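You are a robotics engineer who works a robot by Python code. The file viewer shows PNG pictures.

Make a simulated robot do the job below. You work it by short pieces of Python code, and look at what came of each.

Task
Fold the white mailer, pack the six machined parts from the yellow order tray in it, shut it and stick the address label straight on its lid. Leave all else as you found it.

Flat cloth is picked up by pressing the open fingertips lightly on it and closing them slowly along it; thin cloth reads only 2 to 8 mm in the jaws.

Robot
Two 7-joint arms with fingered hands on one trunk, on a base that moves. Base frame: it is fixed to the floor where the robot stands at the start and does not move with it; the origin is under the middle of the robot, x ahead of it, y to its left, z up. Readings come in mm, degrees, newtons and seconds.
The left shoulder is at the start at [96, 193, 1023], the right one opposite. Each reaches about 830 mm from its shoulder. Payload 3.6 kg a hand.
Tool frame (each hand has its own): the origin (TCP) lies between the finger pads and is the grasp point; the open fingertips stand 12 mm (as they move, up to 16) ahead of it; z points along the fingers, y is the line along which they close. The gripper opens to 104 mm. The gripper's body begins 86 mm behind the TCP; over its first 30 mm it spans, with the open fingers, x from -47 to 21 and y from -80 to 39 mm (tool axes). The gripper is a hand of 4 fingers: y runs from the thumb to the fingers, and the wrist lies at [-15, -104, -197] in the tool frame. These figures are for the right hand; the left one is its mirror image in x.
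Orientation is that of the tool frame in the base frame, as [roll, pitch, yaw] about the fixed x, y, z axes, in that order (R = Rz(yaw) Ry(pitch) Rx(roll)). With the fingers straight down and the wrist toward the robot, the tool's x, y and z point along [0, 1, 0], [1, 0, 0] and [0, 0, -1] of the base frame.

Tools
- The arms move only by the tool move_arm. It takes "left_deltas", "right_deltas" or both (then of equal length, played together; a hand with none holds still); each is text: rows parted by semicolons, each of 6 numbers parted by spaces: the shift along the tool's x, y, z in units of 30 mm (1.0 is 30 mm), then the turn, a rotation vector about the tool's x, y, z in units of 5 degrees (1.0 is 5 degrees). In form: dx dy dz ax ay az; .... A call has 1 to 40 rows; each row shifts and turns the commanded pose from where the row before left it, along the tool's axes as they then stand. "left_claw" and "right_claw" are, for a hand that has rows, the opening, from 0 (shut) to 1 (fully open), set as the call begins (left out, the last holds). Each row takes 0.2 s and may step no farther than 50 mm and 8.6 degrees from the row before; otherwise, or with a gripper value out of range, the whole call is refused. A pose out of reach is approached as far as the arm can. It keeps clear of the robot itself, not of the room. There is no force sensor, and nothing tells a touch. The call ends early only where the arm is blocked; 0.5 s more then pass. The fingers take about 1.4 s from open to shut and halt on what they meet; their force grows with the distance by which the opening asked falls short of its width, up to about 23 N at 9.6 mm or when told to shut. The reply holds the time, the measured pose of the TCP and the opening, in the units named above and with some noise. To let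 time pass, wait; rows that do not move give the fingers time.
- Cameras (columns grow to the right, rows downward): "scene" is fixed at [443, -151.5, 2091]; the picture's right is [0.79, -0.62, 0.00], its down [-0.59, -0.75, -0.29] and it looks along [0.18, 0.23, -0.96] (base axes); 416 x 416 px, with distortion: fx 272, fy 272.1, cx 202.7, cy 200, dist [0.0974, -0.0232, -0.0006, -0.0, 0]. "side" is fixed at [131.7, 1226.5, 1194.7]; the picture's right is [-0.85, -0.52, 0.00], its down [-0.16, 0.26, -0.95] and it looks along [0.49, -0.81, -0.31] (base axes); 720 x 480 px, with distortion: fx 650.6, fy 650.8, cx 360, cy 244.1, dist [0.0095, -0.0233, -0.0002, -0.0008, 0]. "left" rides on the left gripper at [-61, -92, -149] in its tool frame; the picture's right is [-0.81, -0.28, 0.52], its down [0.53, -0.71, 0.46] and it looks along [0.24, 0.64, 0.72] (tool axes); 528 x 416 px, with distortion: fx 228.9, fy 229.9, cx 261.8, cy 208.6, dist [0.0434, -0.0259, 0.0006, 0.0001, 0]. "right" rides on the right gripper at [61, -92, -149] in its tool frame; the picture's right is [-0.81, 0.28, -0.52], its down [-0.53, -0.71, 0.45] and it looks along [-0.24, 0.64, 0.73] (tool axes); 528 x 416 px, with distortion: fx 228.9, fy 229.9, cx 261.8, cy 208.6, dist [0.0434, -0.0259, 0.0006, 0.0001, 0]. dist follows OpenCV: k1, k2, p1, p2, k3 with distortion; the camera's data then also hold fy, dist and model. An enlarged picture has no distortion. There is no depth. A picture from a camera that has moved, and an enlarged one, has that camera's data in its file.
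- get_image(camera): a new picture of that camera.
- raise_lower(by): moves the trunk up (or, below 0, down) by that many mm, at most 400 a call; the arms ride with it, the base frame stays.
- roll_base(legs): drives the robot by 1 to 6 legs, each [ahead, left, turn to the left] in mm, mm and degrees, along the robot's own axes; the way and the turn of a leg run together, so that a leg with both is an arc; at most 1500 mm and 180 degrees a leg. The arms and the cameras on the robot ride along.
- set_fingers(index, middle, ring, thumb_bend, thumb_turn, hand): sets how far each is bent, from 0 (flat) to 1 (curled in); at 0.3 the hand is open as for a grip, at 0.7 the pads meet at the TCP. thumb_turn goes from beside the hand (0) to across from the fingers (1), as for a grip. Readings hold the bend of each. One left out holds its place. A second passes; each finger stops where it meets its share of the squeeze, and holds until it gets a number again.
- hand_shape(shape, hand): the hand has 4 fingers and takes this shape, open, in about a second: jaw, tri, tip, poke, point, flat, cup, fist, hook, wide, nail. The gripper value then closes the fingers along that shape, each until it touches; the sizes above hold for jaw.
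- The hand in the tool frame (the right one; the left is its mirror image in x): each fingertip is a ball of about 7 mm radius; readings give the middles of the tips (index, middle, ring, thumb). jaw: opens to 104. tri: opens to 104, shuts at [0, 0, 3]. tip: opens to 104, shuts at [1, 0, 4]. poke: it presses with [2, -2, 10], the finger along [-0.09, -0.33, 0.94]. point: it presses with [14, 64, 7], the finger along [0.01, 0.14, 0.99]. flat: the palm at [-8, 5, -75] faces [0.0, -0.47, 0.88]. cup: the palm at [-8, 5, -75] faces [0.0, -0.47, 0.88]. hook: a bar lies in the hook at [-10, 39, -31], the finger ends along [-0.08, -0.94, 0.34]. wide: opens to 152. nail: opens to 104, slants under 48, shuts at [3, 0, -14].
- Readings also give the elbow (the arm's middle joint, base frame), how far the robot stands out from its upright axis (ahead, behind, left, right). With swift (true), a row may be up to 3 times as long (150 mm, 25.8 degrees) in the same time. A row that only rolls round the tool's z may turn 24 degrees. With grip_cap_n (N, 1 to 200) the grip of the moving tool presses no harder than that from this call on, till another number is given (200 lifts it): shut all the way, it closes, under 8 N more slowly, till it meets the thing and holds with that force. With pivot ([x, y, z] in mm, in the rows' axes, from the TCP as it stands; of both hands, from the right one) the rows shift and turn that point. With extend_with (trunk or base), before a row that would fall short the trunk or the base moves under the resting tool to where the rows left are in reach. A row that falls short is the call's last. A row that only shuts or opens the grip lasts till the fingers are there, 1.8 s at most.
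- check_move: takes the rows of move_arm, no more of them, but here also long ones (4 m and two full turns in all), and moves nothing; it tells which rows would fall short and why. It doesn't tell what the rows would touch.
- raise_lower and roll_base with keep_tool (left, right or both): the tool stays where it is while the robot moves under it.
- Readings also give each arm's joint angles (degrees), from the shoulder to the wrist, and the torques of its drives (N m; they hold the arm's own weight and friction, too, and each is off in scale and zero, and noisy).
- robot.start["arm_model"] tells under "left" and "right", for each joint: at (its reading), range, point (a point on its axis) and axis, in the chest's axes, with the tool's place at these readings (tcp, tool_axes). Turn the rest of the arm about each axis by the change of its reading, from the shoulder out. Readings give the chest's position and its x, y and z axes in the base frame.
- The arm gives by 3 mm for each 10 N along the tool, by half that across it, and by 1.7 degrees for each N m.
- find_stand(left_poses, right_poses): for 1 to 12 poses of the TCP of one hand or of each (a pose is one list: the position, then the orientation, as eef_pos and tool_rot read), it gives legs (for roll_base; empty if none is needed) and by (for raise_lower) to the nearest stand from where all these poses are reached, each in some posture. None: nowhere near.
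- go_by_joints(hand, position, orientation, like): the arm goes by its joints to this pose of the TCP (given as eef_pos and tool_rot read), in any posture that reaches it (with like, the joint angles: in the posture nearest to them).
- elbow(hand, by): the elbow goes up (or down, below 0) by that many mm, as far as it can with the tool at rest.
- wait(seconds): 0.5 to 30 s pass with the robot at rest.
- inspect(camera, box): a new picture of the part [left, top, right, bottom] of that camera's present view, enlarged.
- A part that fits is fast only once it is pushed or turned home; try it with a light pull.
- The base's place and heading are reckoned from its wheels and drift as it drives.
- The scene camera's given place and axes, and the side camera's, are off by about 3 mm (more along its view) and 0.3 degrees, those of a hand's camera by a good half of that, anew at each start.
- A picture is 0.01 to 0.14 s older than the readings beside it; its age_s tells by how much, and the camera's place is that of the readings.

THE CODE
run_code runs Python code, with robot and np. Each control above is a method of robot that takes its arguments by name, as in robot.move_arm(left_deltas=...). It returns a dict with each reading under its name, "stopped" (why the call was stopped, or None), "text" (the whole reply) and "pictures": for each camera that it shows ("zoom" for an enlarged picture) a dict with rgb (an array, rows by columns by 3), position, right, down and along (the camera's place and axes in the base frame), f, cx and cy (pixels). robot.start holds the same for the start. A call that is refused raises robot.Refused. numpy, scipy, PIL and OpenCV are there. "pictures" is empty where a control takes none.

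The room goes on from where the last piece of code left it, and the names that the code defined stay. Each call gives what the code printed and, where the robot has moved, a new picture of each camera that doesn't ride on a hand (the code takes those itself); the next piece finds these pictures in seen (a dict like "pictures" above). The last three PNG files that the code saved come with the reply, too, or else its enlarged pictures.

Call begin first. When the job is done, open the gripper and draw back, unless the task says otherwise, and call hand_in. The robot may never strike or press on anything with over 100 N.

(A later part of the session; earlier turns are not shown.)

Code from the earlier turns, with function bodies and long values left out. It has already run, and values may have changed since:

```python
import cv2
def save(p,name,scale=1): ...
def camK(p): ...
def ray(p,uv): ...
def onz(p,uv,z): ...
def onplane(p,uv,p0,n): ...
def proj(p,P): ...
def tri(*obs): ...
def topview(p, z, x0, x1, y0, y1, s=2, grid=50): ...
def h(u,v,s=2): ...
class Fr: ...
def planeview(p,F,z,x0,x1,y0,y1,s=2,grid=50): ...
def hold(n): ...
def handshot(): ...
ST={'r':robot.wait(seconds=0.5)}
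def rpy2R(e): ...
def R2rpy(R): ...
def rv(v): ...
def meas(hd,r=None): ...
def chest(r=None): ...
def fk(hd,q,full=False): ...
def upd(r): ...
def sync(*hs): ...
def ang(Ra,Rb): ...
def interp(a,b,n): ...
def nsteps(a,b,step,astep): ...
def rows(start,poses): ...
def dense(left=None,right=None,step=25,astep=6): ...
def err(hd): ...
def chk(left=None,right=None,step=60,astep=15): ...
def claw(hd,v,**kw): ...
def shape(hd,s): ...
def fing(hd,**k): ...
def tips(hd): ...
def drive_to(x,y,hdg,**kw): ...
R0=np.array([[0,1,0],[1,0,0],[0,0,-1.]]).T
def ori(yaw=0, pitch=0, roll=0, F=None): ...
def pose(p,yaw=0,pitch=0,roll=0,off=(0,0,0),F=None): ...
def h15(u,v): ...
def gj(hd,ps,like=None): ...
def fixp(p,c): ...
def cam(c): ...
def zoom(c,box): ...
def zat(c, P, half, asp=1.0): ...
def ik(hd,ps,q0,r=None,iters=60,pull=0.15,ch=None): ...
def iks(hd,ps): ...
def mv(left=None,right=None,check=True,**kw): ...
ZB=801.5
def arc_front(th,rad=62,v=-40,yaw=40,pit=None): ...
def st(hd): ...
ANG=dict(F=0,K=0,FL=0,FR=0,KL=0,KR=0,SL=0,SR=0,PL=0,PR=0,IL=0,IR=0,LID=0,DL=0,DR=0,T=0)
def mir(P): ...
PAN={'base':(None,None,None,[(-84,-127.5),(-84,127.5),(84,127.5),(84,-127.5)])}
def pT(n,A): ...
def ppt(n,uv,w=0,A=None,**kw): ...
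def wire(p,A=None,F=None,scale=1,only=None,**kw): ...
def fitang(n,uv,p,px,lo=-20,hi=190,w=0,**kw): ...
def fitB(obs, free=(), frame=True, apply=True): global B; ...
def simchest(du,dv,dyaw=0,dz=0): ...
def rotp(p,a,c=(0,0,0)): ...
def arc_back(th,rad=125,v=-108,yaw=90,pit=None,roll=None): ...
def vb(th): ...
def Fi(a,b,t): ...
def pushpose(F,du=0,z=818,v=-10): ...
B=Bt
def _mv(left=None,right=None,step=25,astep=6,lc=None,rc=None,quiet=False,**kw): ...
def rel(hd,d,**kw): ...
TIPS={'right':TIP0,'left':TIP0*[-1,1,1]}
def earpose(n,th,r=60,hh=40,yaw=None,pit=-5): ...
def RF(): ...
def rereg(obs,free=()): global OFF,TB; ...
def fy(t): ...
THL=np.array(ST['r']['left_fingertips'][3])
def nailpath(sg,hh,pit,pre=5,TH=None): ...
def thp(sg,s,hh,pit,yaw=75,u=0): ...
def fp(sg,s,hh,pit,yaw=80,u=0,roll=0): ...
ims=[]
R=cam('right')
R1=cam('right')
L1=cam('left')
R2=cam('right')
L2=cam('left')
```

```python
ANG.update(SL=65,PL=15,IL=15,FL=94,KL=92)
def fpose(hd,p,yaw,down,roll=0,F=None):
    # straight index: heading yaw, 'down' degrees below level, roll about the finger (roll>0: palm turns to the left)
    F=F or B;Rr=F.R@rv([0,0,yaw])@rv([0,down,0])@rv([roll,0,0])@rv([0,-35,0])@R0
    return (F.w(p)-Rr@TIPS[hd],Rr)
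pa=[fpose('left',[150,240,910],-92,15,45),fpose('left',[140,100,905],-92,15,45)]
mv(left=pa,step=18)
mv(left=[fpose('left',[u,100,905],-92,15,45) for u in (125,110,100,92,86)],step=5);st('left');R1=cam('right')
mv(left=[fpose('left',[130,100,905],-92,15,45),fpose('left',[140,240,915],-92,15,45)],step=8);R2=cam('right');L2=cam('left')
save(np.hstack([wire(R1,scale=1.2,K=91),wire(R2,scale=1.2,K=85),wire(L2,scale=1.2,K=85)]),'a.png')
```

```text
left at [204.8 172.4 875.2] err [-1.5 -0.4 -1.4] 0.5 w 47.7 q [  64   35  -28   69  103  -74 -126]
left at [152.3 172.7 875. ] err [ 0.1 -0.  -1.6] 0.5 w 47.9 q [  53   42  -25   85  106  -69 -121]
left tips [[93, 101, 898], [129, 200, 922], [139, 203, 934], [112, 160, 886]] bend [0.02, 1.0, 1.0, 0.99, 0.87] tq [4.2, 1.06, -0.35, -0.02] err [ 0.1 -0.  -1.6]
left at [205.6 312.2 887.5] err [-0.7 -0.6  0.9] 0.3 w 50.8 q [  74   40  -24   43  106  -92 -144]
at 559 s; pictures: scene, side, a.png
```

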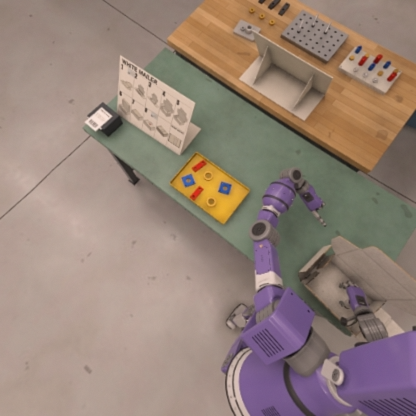

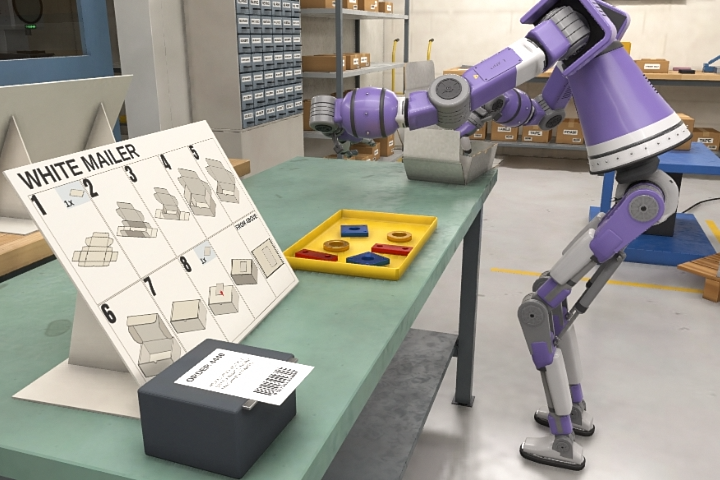

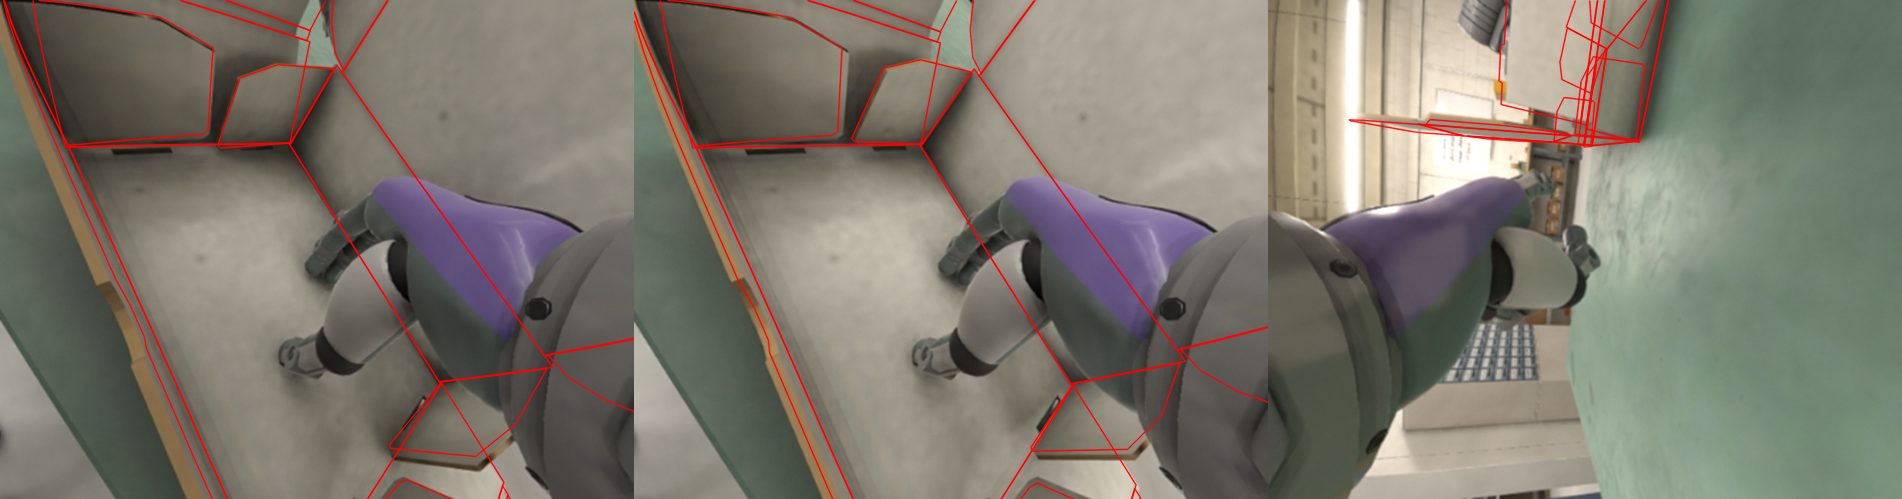

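```python
ANG.update(K=84.5,LID=0)
mv(left=[fp(1,270,130,0,u=20),fp(1,240,110,0,u=-120),fp(1,130,65,0,70,u=-135),fp(1,100,58,0,70,u=-115)],step=18)
mv(left=[fp(1,100,58,0,70,u=u) for u in (-103,-96,-90,-86)],step=5);st('left');R1=cam('right')
mv(left=[fp(1,100,58,0,70,u=-115),fp(1,130,65,0,70,u=-135),fp(1,240,130,0,u=-110),fp(1,240,150,0,u=0)],step=12);R2=cam('right');L2=cam('left')
save(np.hstack([wire(R1,scale=1.2,F=91),wire(R2,scale=1.2,F=87),wire(L2,scale=1.2,F=87)]),'a.png')
```

```text
left at [-136.4  194.7  832.7] err [ 1.  -1.6 -0.1] 0.4 w 50.9 q [-30 126  -8 141 134  17 -76]
left at [-110.4  195.5  833. ] err [-2.  -0.8  0.2] 0.6 w 50.7 q [-30 127  -3 137 134  12 -72]
left tips [[-91, 101, 857], [-103, 204, 891], [-91, 214, 895], [-117, 160, 859]] bend [0.0, 1.0, 1.0, 0.99, 0.87] tq [0.83, 0.07, 1.01, 0.15] err [-2.  -0.8  0.2]
left at [ -7.8 338.1 924.8] err [-2.5 -0.7  0. ] 0.4 w 51.3 q [ 34  86 -18 107 119 -66 -72]
Traceback (most recent call last):
  File "code69", line 6, in <module>
    save(np.hstack([wire(R1,scale=1.2,F=91),wire(R2,scale=1.2,F=87),wire(L2,scale=1.2,F=87)]),'a.png')
                    ~~~~^^^^^^^^^^^^^^^^^^^
  File "code24", line 31, in wire
    uv=(proj(p,F.w(P))+.5)*scale-.5
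               ^^^
AttributeError: 'int' object has no attribute 'w'
at 574 s; pictures: scene, side
```

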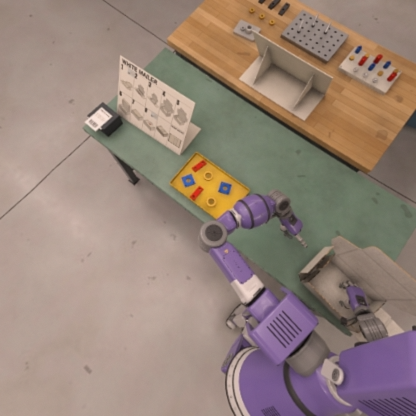

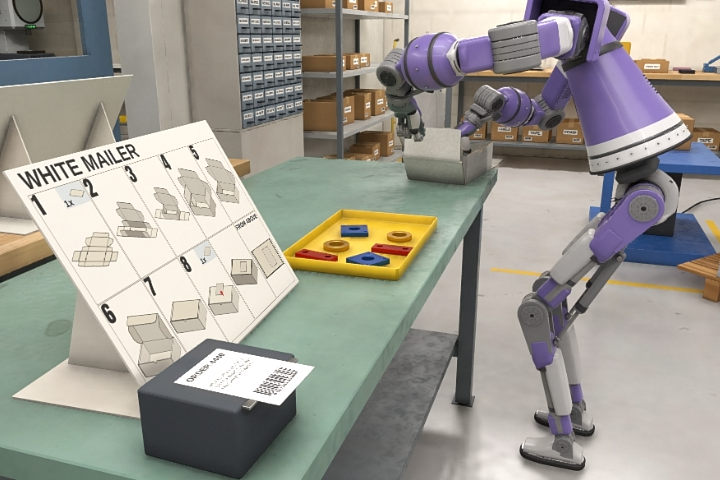

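```python
def wire(p,A=None,Fm=None,scale=1,only=None,**kw):
    A=dict(A or ANG);A.update(kw);F=Fm or B
    im=np.ascontiguousarray(cv2.resize(p['rgb'],None,fx=scale,fy=scale,interpolation=cv2.INTER_CUBIC))
    for n in (only or PAN):
        Rr,t=pT(n,A);P=np.array([Rr@np.array([u,v,0.])+t for u,v in PAN[n][3]])
        P=np.concatenate([np.linspace(P[i],P[(i+1)%len(P)],8) for i in range(len(P))])
        uv=(proj(p,F.w(P))+.5)*scale-.5
        for i in range(len(uv)-1):
            if uv[i].min()>-3000 and uv[i+1].min()>-3000 and max(uv[i].max(),uv[i+1].max())<8000:
                cv2.line(im,tuple((uv[i]*16).astype(int).tolist()),tuple((uv[i+1]*16).astype(int).tolist()),(255,0,0),1,cv2.LINE_AA,4)
    return im
ANG['F']=87
save(np.hstack([wire(R2,scale=1.5),wire(L2,scale=1.5)]),'a.png')
```

```text
at 574 s; pictures: a.png
```

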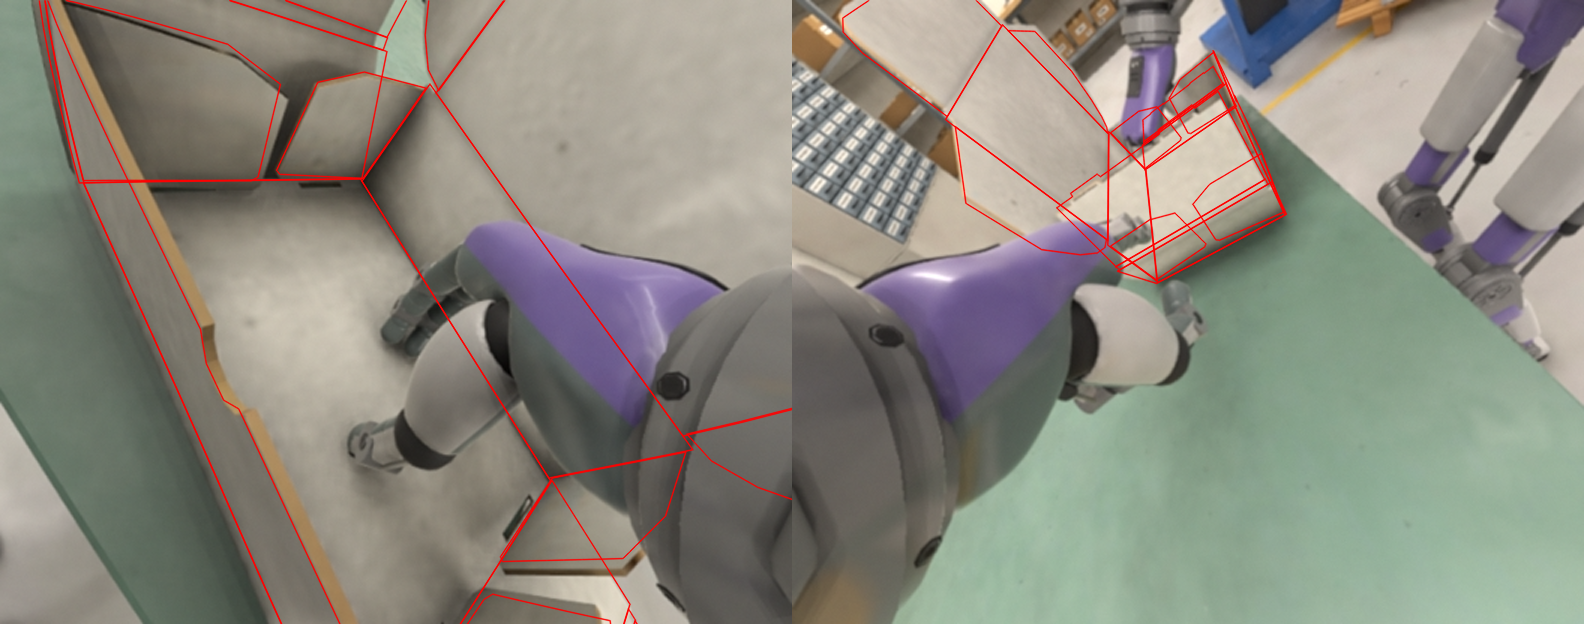

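```python
ANG.update(F=88,FL=97)
mv(left=pose([-8,260,930],-85,30))
shape('left','jaw');claw('left',1);fing('left',index=0.3,middle=0.3,ring=0.3,thumb_bend=0.68,thumb_turn=1.0)
def settle(hd,t=1.0,n=4):
    prev=None
    for i in range(n):
        r=upd(robot.wait(seconds=t));cur=np.array(r[hd+'_fingertips'])
        if prev is not None and np.abs(cur-prev).max()<0.6: break
        prev=cur
    print(hd,r[hd+'_bend'],r[hd+'_fingertips']);return cur
ft=settle('left')
def side_pose(sg,s,hh,pit,off,yaw=87,u=0): return pose([u,sg*s,ZB+hh],-sg*yaw,pit,off=off)
FT=np.array([8,59,4.]);TT=ft[3]
for (s,hh,pit) in [(175,135,40),(150,140,40),(120,142,40),(98,132,38),(84,115,36),(76,100,30)]:
    P,Rr=side_pose(1,s,hh,pit,FT);print(s,hh,pit,'thumb',B.l(P+Rr@TT)-[0,0,ZB])
for (hh,pit) in [(68,30),(64,20),(55,10),(45,3),(35,0)]:
    P,Rr=side_pose(1,137,hh,pit,TT,u=-8);f=B.l(P+Rr@FT)-[0,0,ZB];print(hh,pit,'finger',f,np.hypot(f[1]-122,f[2]-81),np.degrees(np.arctan2(122-f[1],f[2]-81)))
```

```text
left at [-10.1 259.3 929.1] err [-2.1 -0.7 -0.9] 0.4 w 51.3 q [ 25  73 -12 101 139 -69 -90]
left width 103.0 [0.31, 0.3, 0.3, 0.33, 0.97]
[0.31, 0.3, 0.3, 0.68, 1.0] [[-6.0, 57.2, 2.8], [10.4, 58.9, 2.7], [27.1, 59.7, -0.1], [1.3, -16.5, 5.1]]
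left [0.31, 0.3, 0.3, 0.69, 1.0] [[-6.0, 57.2, 2.8], [10.4, 58.9, 2.7], [27.1, 59.7, -0.1], [0.6, -14.9, 4.9]]
175 135 40 thumb [-10.3 230.6  86.8]
150 140 40 thumb [-10.3 205.6  91.8]
120 142 40 thumb [-10.3 175.6  93.8]
98 132 38 thumb [-10.4 155.2  85.8]
84 115 36 thumb [-10.5 142.8  70.8]
76 100 30 thumb [-10.7 139.1  62.3]
68 30 finger [  2.7  73.9 105.7] 54.06237404189749 62.77899794393025
64 20 finger [ 3.  68.3 90.1] 54.42319084078437 80.35202900875485
55 10 finger [ 3.2 64.9 68.7] 58.43921145260208 102.1312153805865
45 3 finger [ 3.2 63.7 49.8] 66.10707710026246 118.1947450083362
35 0 finger [ 3.3 63.6 35.9] 73.79638147578375 127.6720560168186
at 582 s; pictures: scene, side
```

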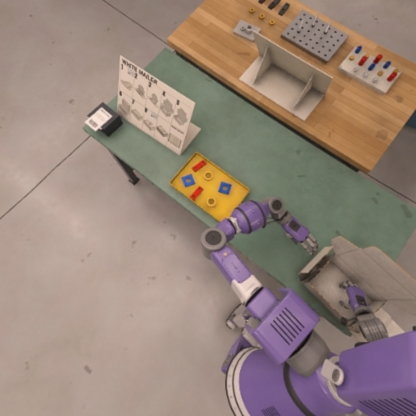

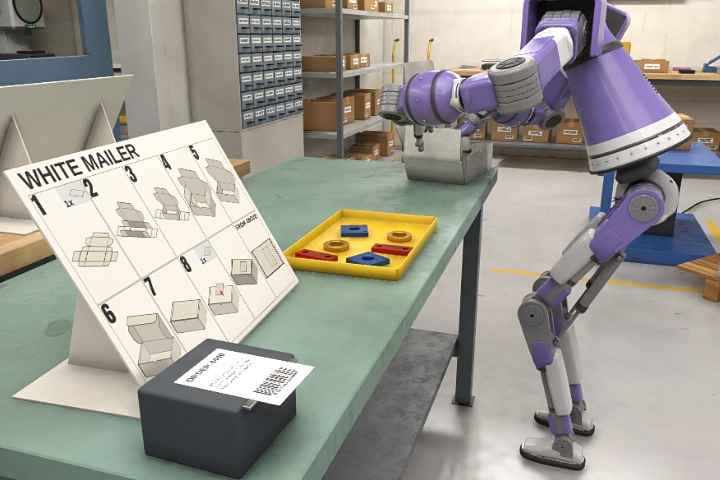

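```python
mv(left=[side_pose(1,190,135,40,FT)],step=12)
mv(left=[side_pose(1,s,hh,pit,FT) for s,hh,pit in [(150,140,40),(120,143,40),(98,134,38)]],step=6);st('left');R1=cam('right');L1=cam('left')
mv(left=[side_pose(1,84,118,36,FT),side_pose(1,138,68,30,TT,u=-8),side_pose(1,137,64,20,TT,u=-8)],step=5,astep=3);st('left');R2=cam('right');L2=cam('left')
save(np.vstack([np.hstack([wire(L1,scale=1.4,SL=90,PL=20,IL=20),wire(R1,scale=1.4,SL=90,PL=20,IL=20)]),np.hstack([wire(L2,scale=1.4,SL=90,PL=45,IL=45),wire(R2,scale=1.4,SL=90,PL=45,IL=45)])]),'a.png')
```

```text
left at [-12.1 235.8 900.5] err [-1.6 -1.5 -1.1] 0.4 w 58.0 q [ 27  63 -14  94 140 -75 -97]
left at [-11.5 145.8 902.1] err [-0.9 -0.7 -0.2] 0.2 w 58.0 q [ 32  58 -22 107 130 -61 -86]
left tips [[-15, 99, 935], [0, 99, 933], [18, 100, 939], [-11, 155, 889]] bend [0.31, 0.32, 0.3, 0.69, 1.0] tq [3.8, 0.91, 0.06, -0.08] err [-0.9 -0.7 -0.2]
left at [ -7.6 125.6 874.8] err [ 0.3  1.  -0.4] 0.5 w 58.5 q [ 45  59 -36 115 107 -56 -64]
left tips [[-11, 70, 892], [4, 71, 891], [23, 71, 896], [-8, 138, 865]] bend [0.31, 0.31, 0.3, 0.69, 1.0] tq [3.11, 0.5, -0.11, -0.11] err [ 0.3  1.  -0.4]
at 590 s; pictures: scene, side, a.png
```

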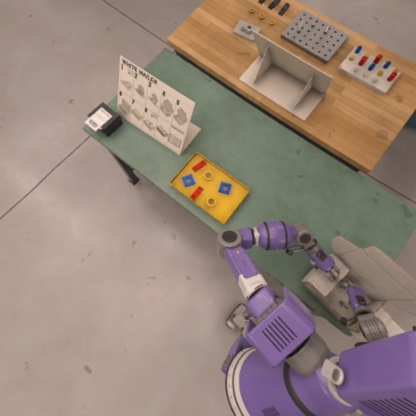

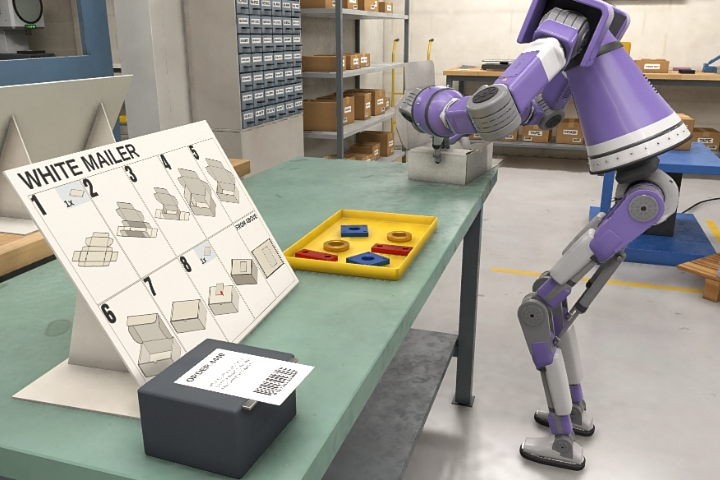

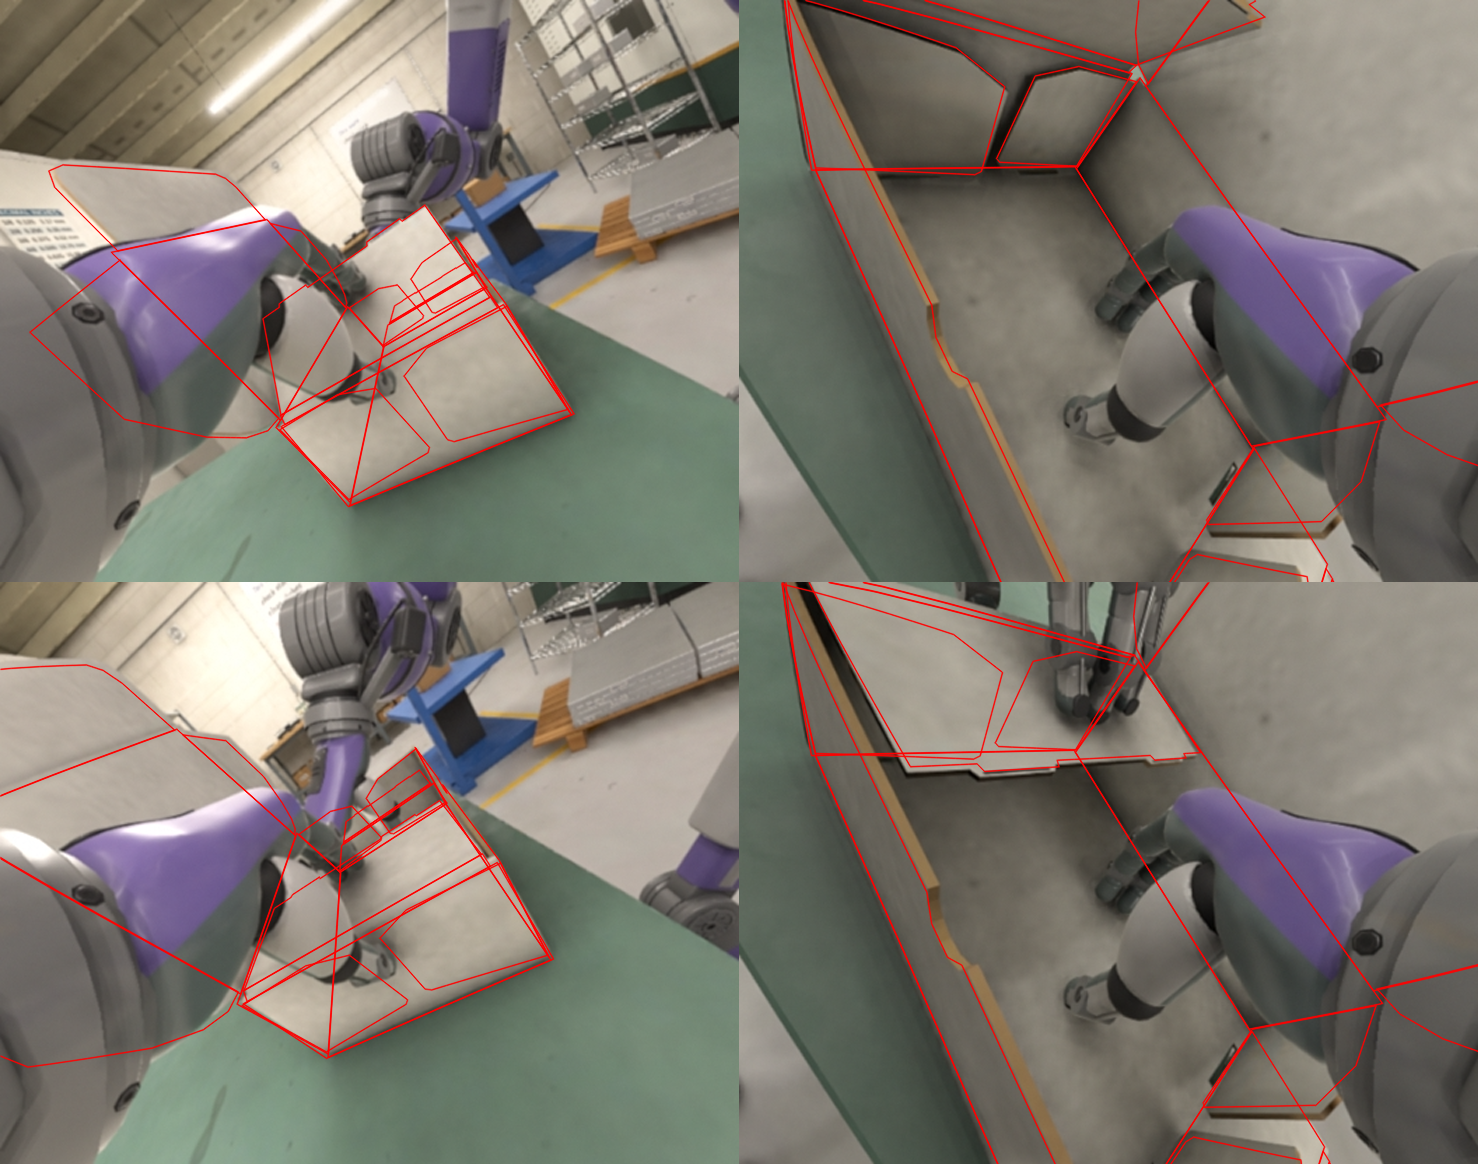

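```python
mv(left=[side_pose(1,136,55,10,TT,u=-8),side_pose(1,136,45,3,TT,u=-8)],step=4,astep=3);st('left');R1=cam('right')
fing('left',index=0.45,middle=0.45,ring=0.45);st('left')
mv(left=[side_pose(1,136,35,0,TT,u=-8)],step=4,astep=3);st('left');R2=cam('right')
save(np.hstack([wire(R1,scale=1.5,SL=90,PL=62,IL=62),wire(R2,scale=1.5,SL=90,PL=74,IL=74)]),'a.png')
```

```text
left at [-10.  120.3 852.3] err [-2.2 -1.1  0.1] 0.3 w 56.5 q [ 55  55 -46 119  84 -64 -43]
left tips [[-13, 64, 851], [7, 63, 851], [20, 62, 855], [-10, 135, 847]] bend [0.32, 0.31, 0.3, 0.68, 1.0] tq [2.75, 0.3, 0.36, -0.07] err [-2.2 -1.1  0.1]
[0.3, 0.44, 0.43, 0.69, 1.0] [[-6.6, 57.6, 2.6], [10.6, 41.3, 4.8], [28.3, 41.8, 3.3], [0.0, -13.4, 4.1]]
left tips [[-12, 65, 851], [4, 82, 848], [22, 83, 850], [-10, 136, 846]] bend [0.3, 0.44, 0.43, 0.69, 1.0] tq [3.59, 0.95, 0.59, 0.01] err [-1.   1.6 -1. ]
left at [ -9.  122.2 841.3] err [-1.2  1.1 -0.1] 0.3 w 58.1 q [ 55  53 -48 118  80 -66 -41]
left tips [[-12, 64, 839], [4, 79, 837], [22, 82, 838], [-9, 136, 837]] bend [0.3, 0.41, 0.43, 0.67, 1.0] tq [2.92, 0.5, 0.42, 0.0] err [-1.2  1.1 -0.1]
at 594 s; pictures: scene, side, a.png
```

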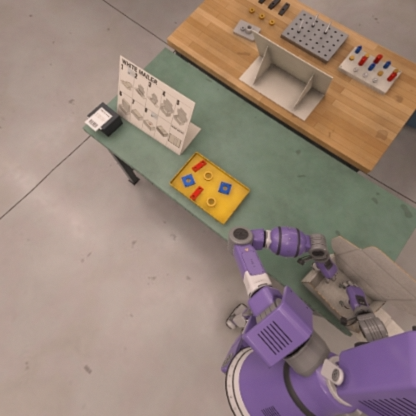

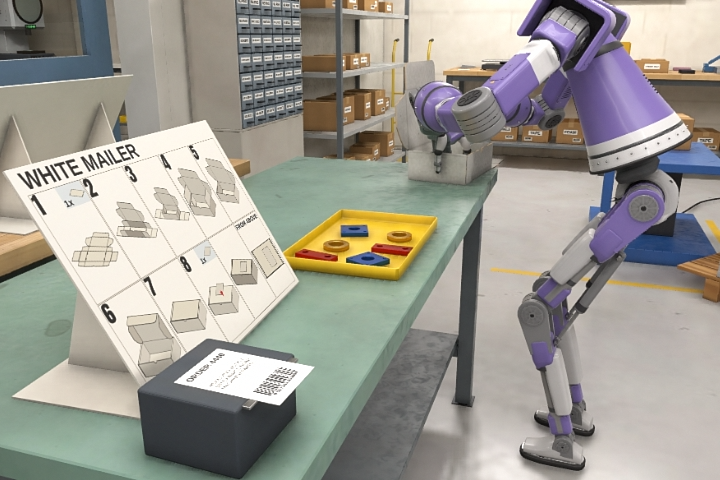

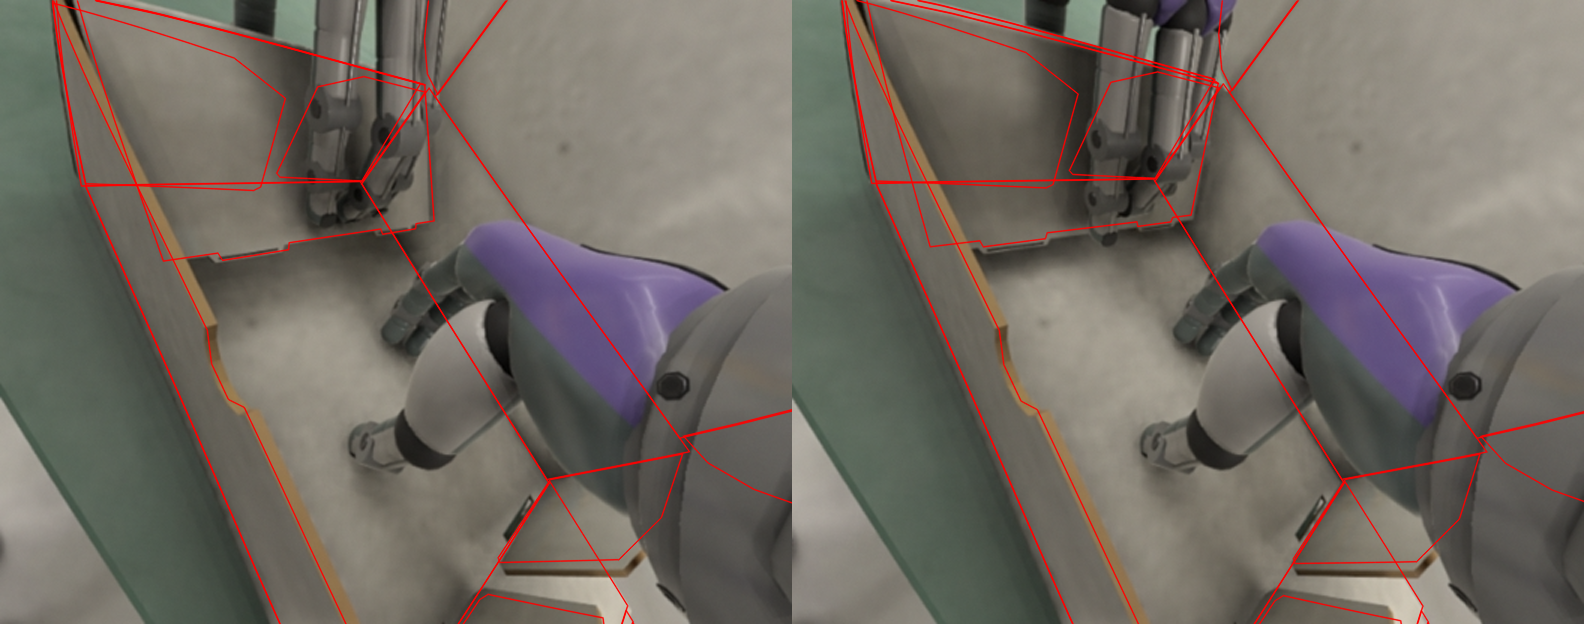

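```python
fing('left',index=0.56,middle=0.56,ring=0.56);settle('left',0.5,3)
mv(left=[side_pose(1,136,25,0,TT,u=-8)],step=4,astep=3);st('left');R1=cam('right')
fing('left',index=0.75,middle=0.75,ring=0.75);settle('left',0.5,4);st('left');R2=cam('right')
z=zoom('right',[40,40,320,200])
save(np.hstack([wire(R1,scale=1.5,SL=90,PL=82,IL=82),cv2.resize(R2['rgb'],None,fx=1.5,fy=1.5)]),'a.png');save(z,'b.png',2)
```

```text
[0.42, 0.51, 0.5, 0.67, 1.0] [[-6.5, 42.4, 5.9], [11.7, 31.5, 2.5], [27.8, 33.2, 2.7], [-0.4, -14.9, 4.0]]
left [0.44, 0.52, 0.5, 0.66, 1.0] [[-6.0, 38.3, 7.3], [12.1, 31.0, 3.0], [28.5, 31.9, 2.9], [0.4, -15.0, 3.4]]
left at [ -8.4 123.3 831.5] err [-0.6  2.2  0.1] 0.2 w 33.9 q [ 55  53 -48 117  80 -65 -42]
left tips [[-13, 85, 825], [5, 93, 828], [21, 94, 828], [-9, 136, 829]] bend [0.45, 0.53, 0.51, 0.68, 1.0] tq [3.96, 0.81, 1.23, -0.09] err [-0.6  2.2  0.1]
[0.58, 0.55, 0.59, 0.67, 1.0] [[-8.4, 20.6, 4.7], [10.9, 26.6, 4.3], [31.1, 21.1, 1.7], [-0.3, -13.8, 4.0]]
left [0.58, 0.55, 0.59, 0.68, 1.0] [[-8.4, 20.6, 4.7], [10.9, 26.6, 4.3], [31.1, 21.1, 1.7], [-0.3, -13.8, 4.0]]
left tips [[-16, 100, 826], [4, 95, 827], [24, 102, 829], [-9, 135, 827]] bend [0.58, 0.55, 0.59, 0.68, 1.0] tq [3.3, 0.39, 1.0, -0.06] err [-0.7  0.4 -0.2]
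at 600 s; pictures: scene, side, a.png, b.png
```

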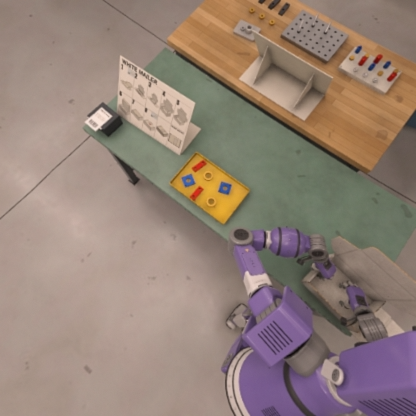

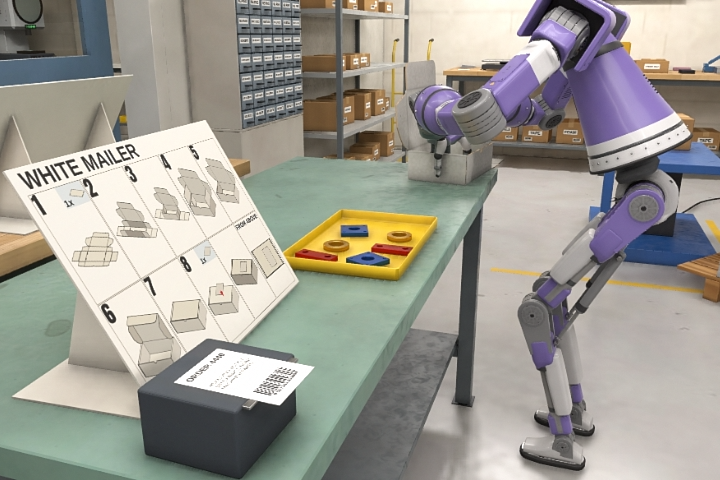

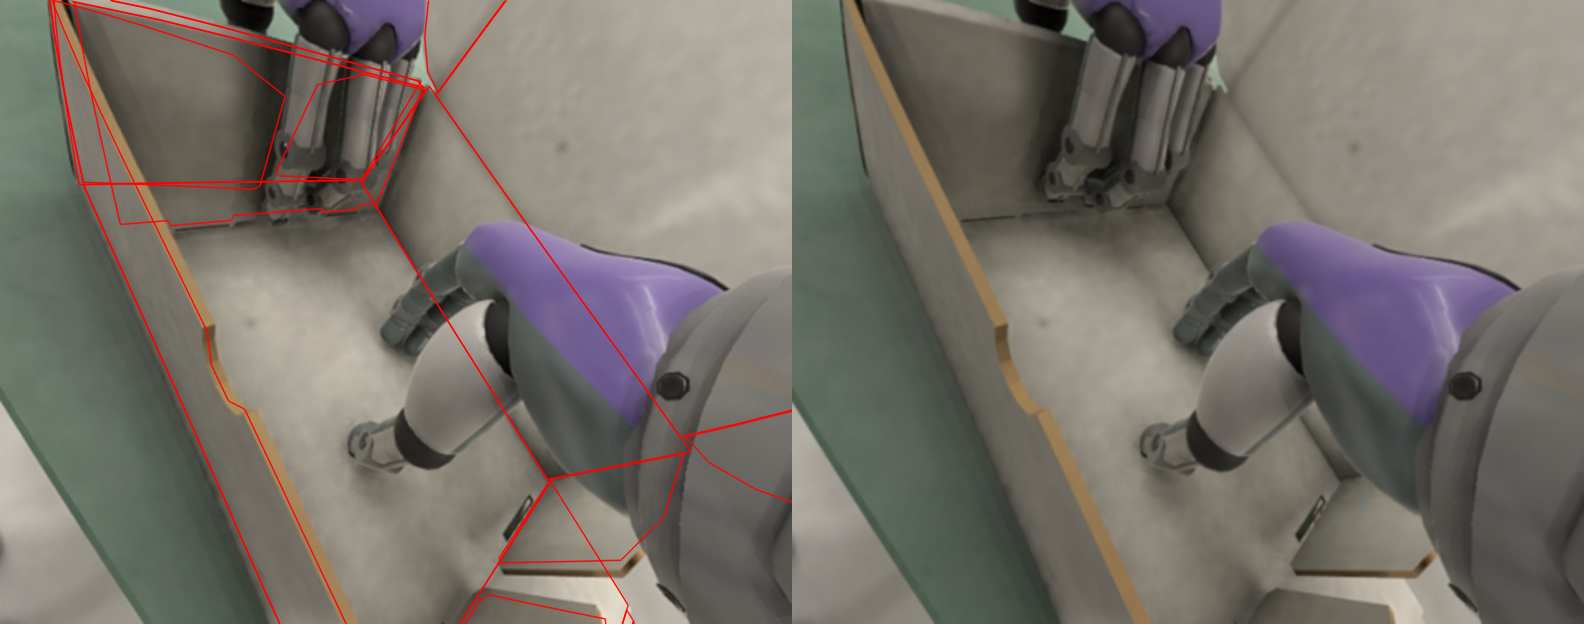

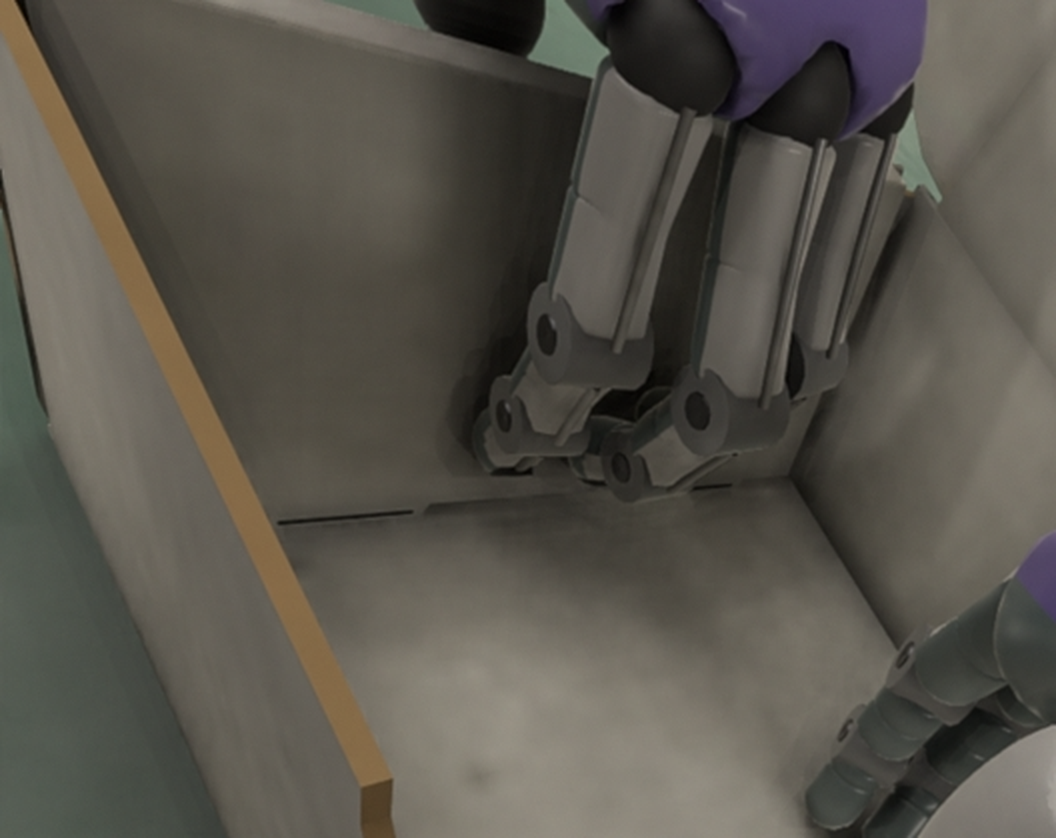

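```python
mv(left=pose([-8,124.5,ZB+28],-87,0),grip_cap_n=200,step=3);st('left')
claw('left',0);settle('left',0.5,3);st('left');st('right')
z=zoom('right',[40,40,320,200]);save(z,'b.png',2);L2=cam('left');save(wire(L2,scale=1.5,SL=90,PL=90,IL=90),'a.png')
```

```text
left at [ -9.8 123.  829.5] err [-1.8 -1.5  0. ] 0.3 w 20.2 q [ 54  53 -48 117  80 -65 -43]
left tips [[-17, 101, 824], [2, 97, 825], [22, 103, 829], [-11, 135, 827]] bend [0.57, 0.55, 0.58, 0.66, 1.0] tq [2.28, -0.06, 0.19, -0.06] err [-1.8 -1.5  0. ]
left width 20.9 [0.59, 0.58, 0.59, 0.65, 1.0]
left [0.67, 0.66, 0.65, 0.68, 1.0] [[-7.0, 12.2, 3.5], [9.5, 14.4, 1.7], [27.0, 14.9, 0.1], [0.0, -6.0, 1.0]]
left tips [[-15, 115, 824], [1, 114, 826], [19, 114, 827], [-9, 134, 826]] bend [0.67, 0.66, 0.65, 0.68, 1.0] tq [4.75, 1.18, 1.22, 0.05] err [-1.   3.3 -2.1]
right tips [[26, 5, 810], [36, -9, 810], [45, -22, 814], [-24, -38, 811]] bend [0.51, 0.51, 0.51, 0.5, 1.0] tq [-0.1, 0.36, -0.81, -0.15] err [2.8 0.9 9.1]
at 604 s; pictures: scene, side, b.png, a.png
```

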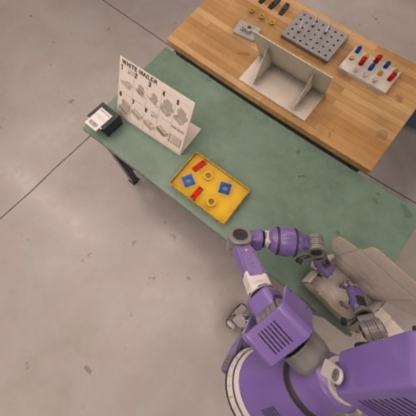

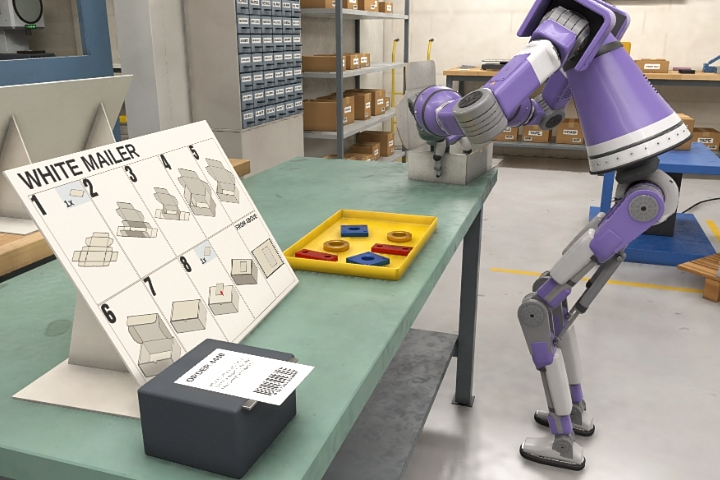

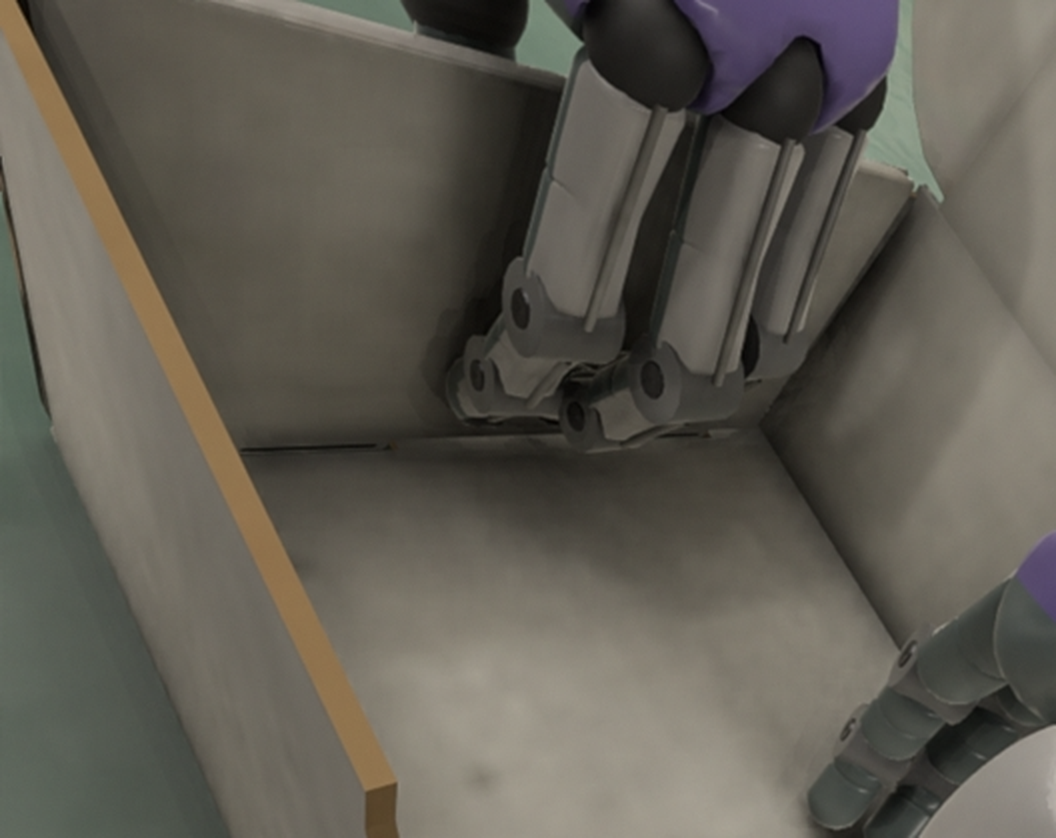

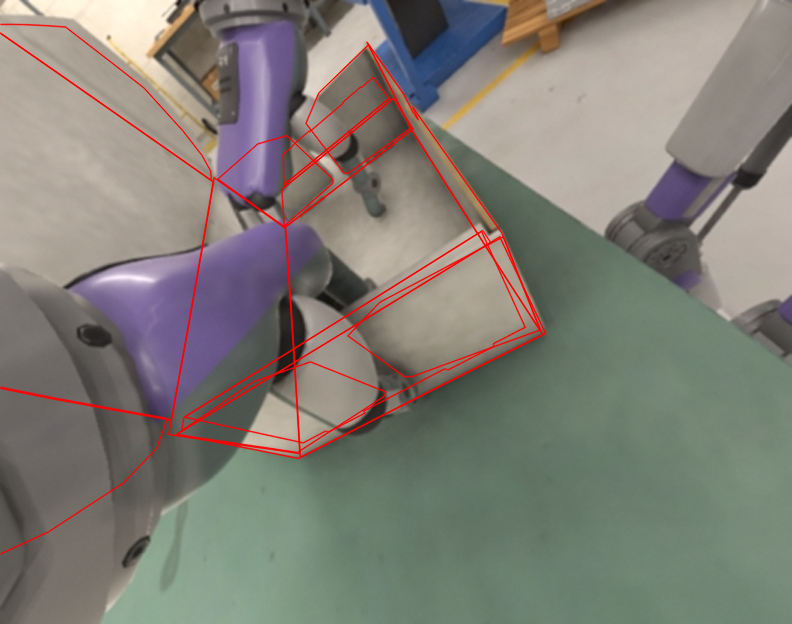

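```python
za=zat('right',[-35,121,803],25,1.6)
claw('left',0.35);settle('left',0.5,2)
zb=zat('right',[-35,121,803],25,1.6)
z=zoom('right',[40,40,320,200]);save(z,'b.png',2)
save(np.hstack([za['rgb'],zb['rgb']]),'a.png',1.4)
```

```text
left width 37.2 [0.56, 0.56, 0.56, 0.56, 1.0]
left [0.56, 0.56, 0.56, 0.56, 1.0] [[-6.4, 24.8, 4.3], [11.4, 24.7, 4.4], [26.6, 25.1, 0.1], [-0.2, -26.6, 3.3]]
at 606 s; pictures: scene, side, b.png, a.png
```

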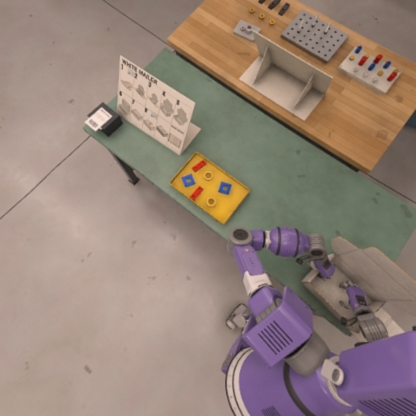

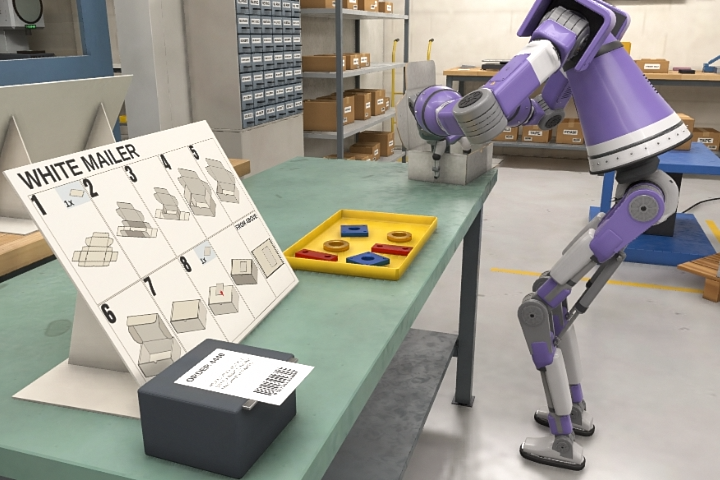

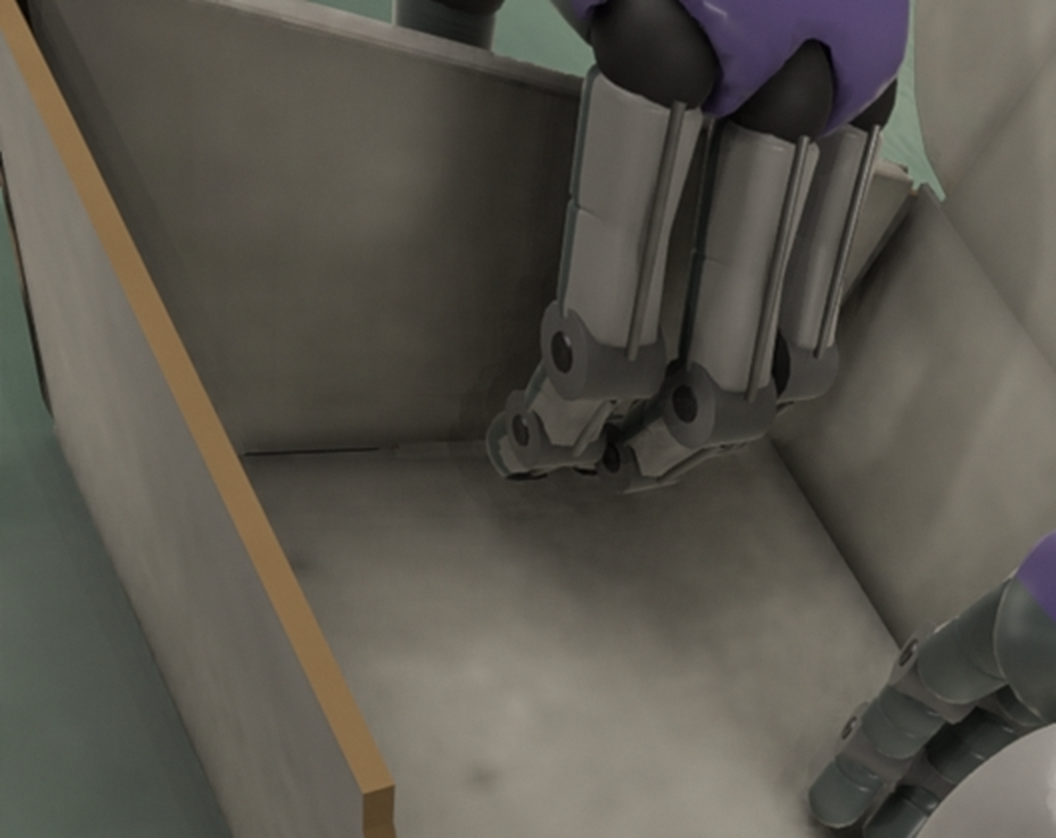

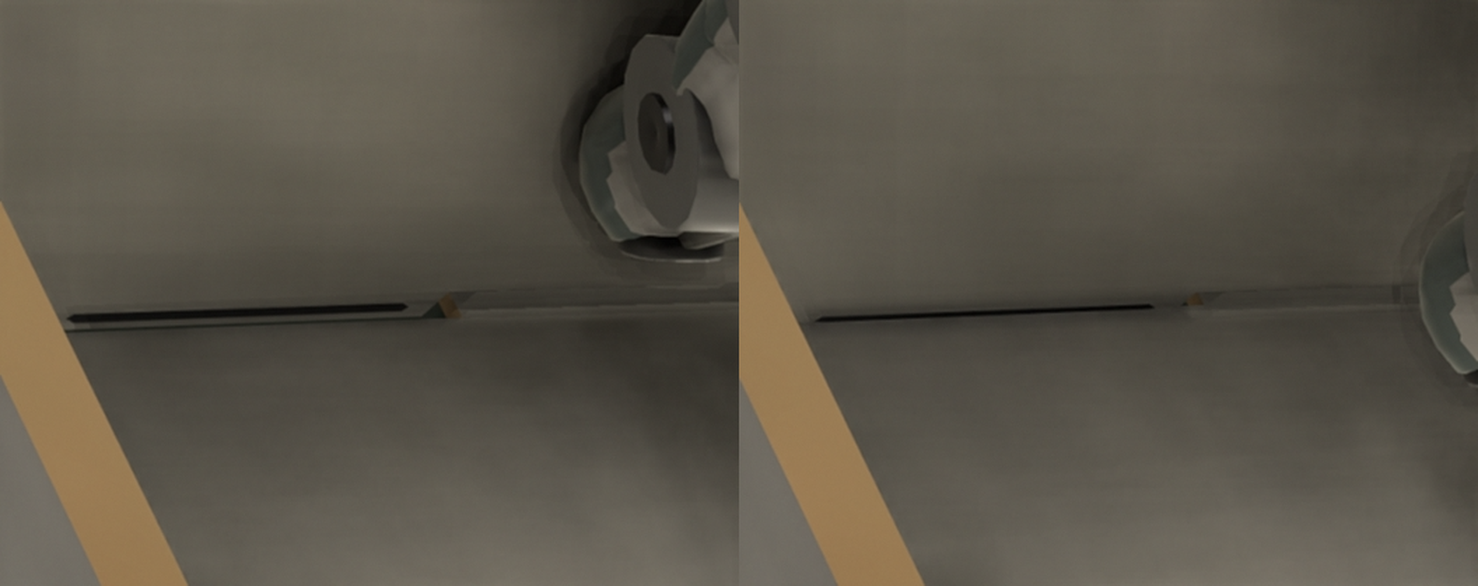

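```python
ANG.update(SL=90,PL=90,IL=90,FL=90,KL=90)
mv(left=[pose([-8,124.5,930],-87,0),pose([-20,160,980],-50,0)],step=15)
rel('right',[0,0,20],step=8,quiet=True)
mv(right=[pose([0,-20,930],35),pose([-20,-200,980],55)])
L=cam('left');R=cam('right');save(np.hstack([wire(L,scale=1.5),wire(R,scale=1.5)]),'a.png')
```

```text
left at [-21.8 159.8 978. ] err [-1.8 -0.2 -2. ] 0.3 w 36.9 q [ 60  71 -34 142  74 -67  13]
right at [ -19.4 -201.1  979.2] err [ 0.6 -1.1 -0.8] 0.1 w 49.7 q [ 45  82 -20 138  87 -58  -5]
at 614 s; pictures: scene, side, a.png
```

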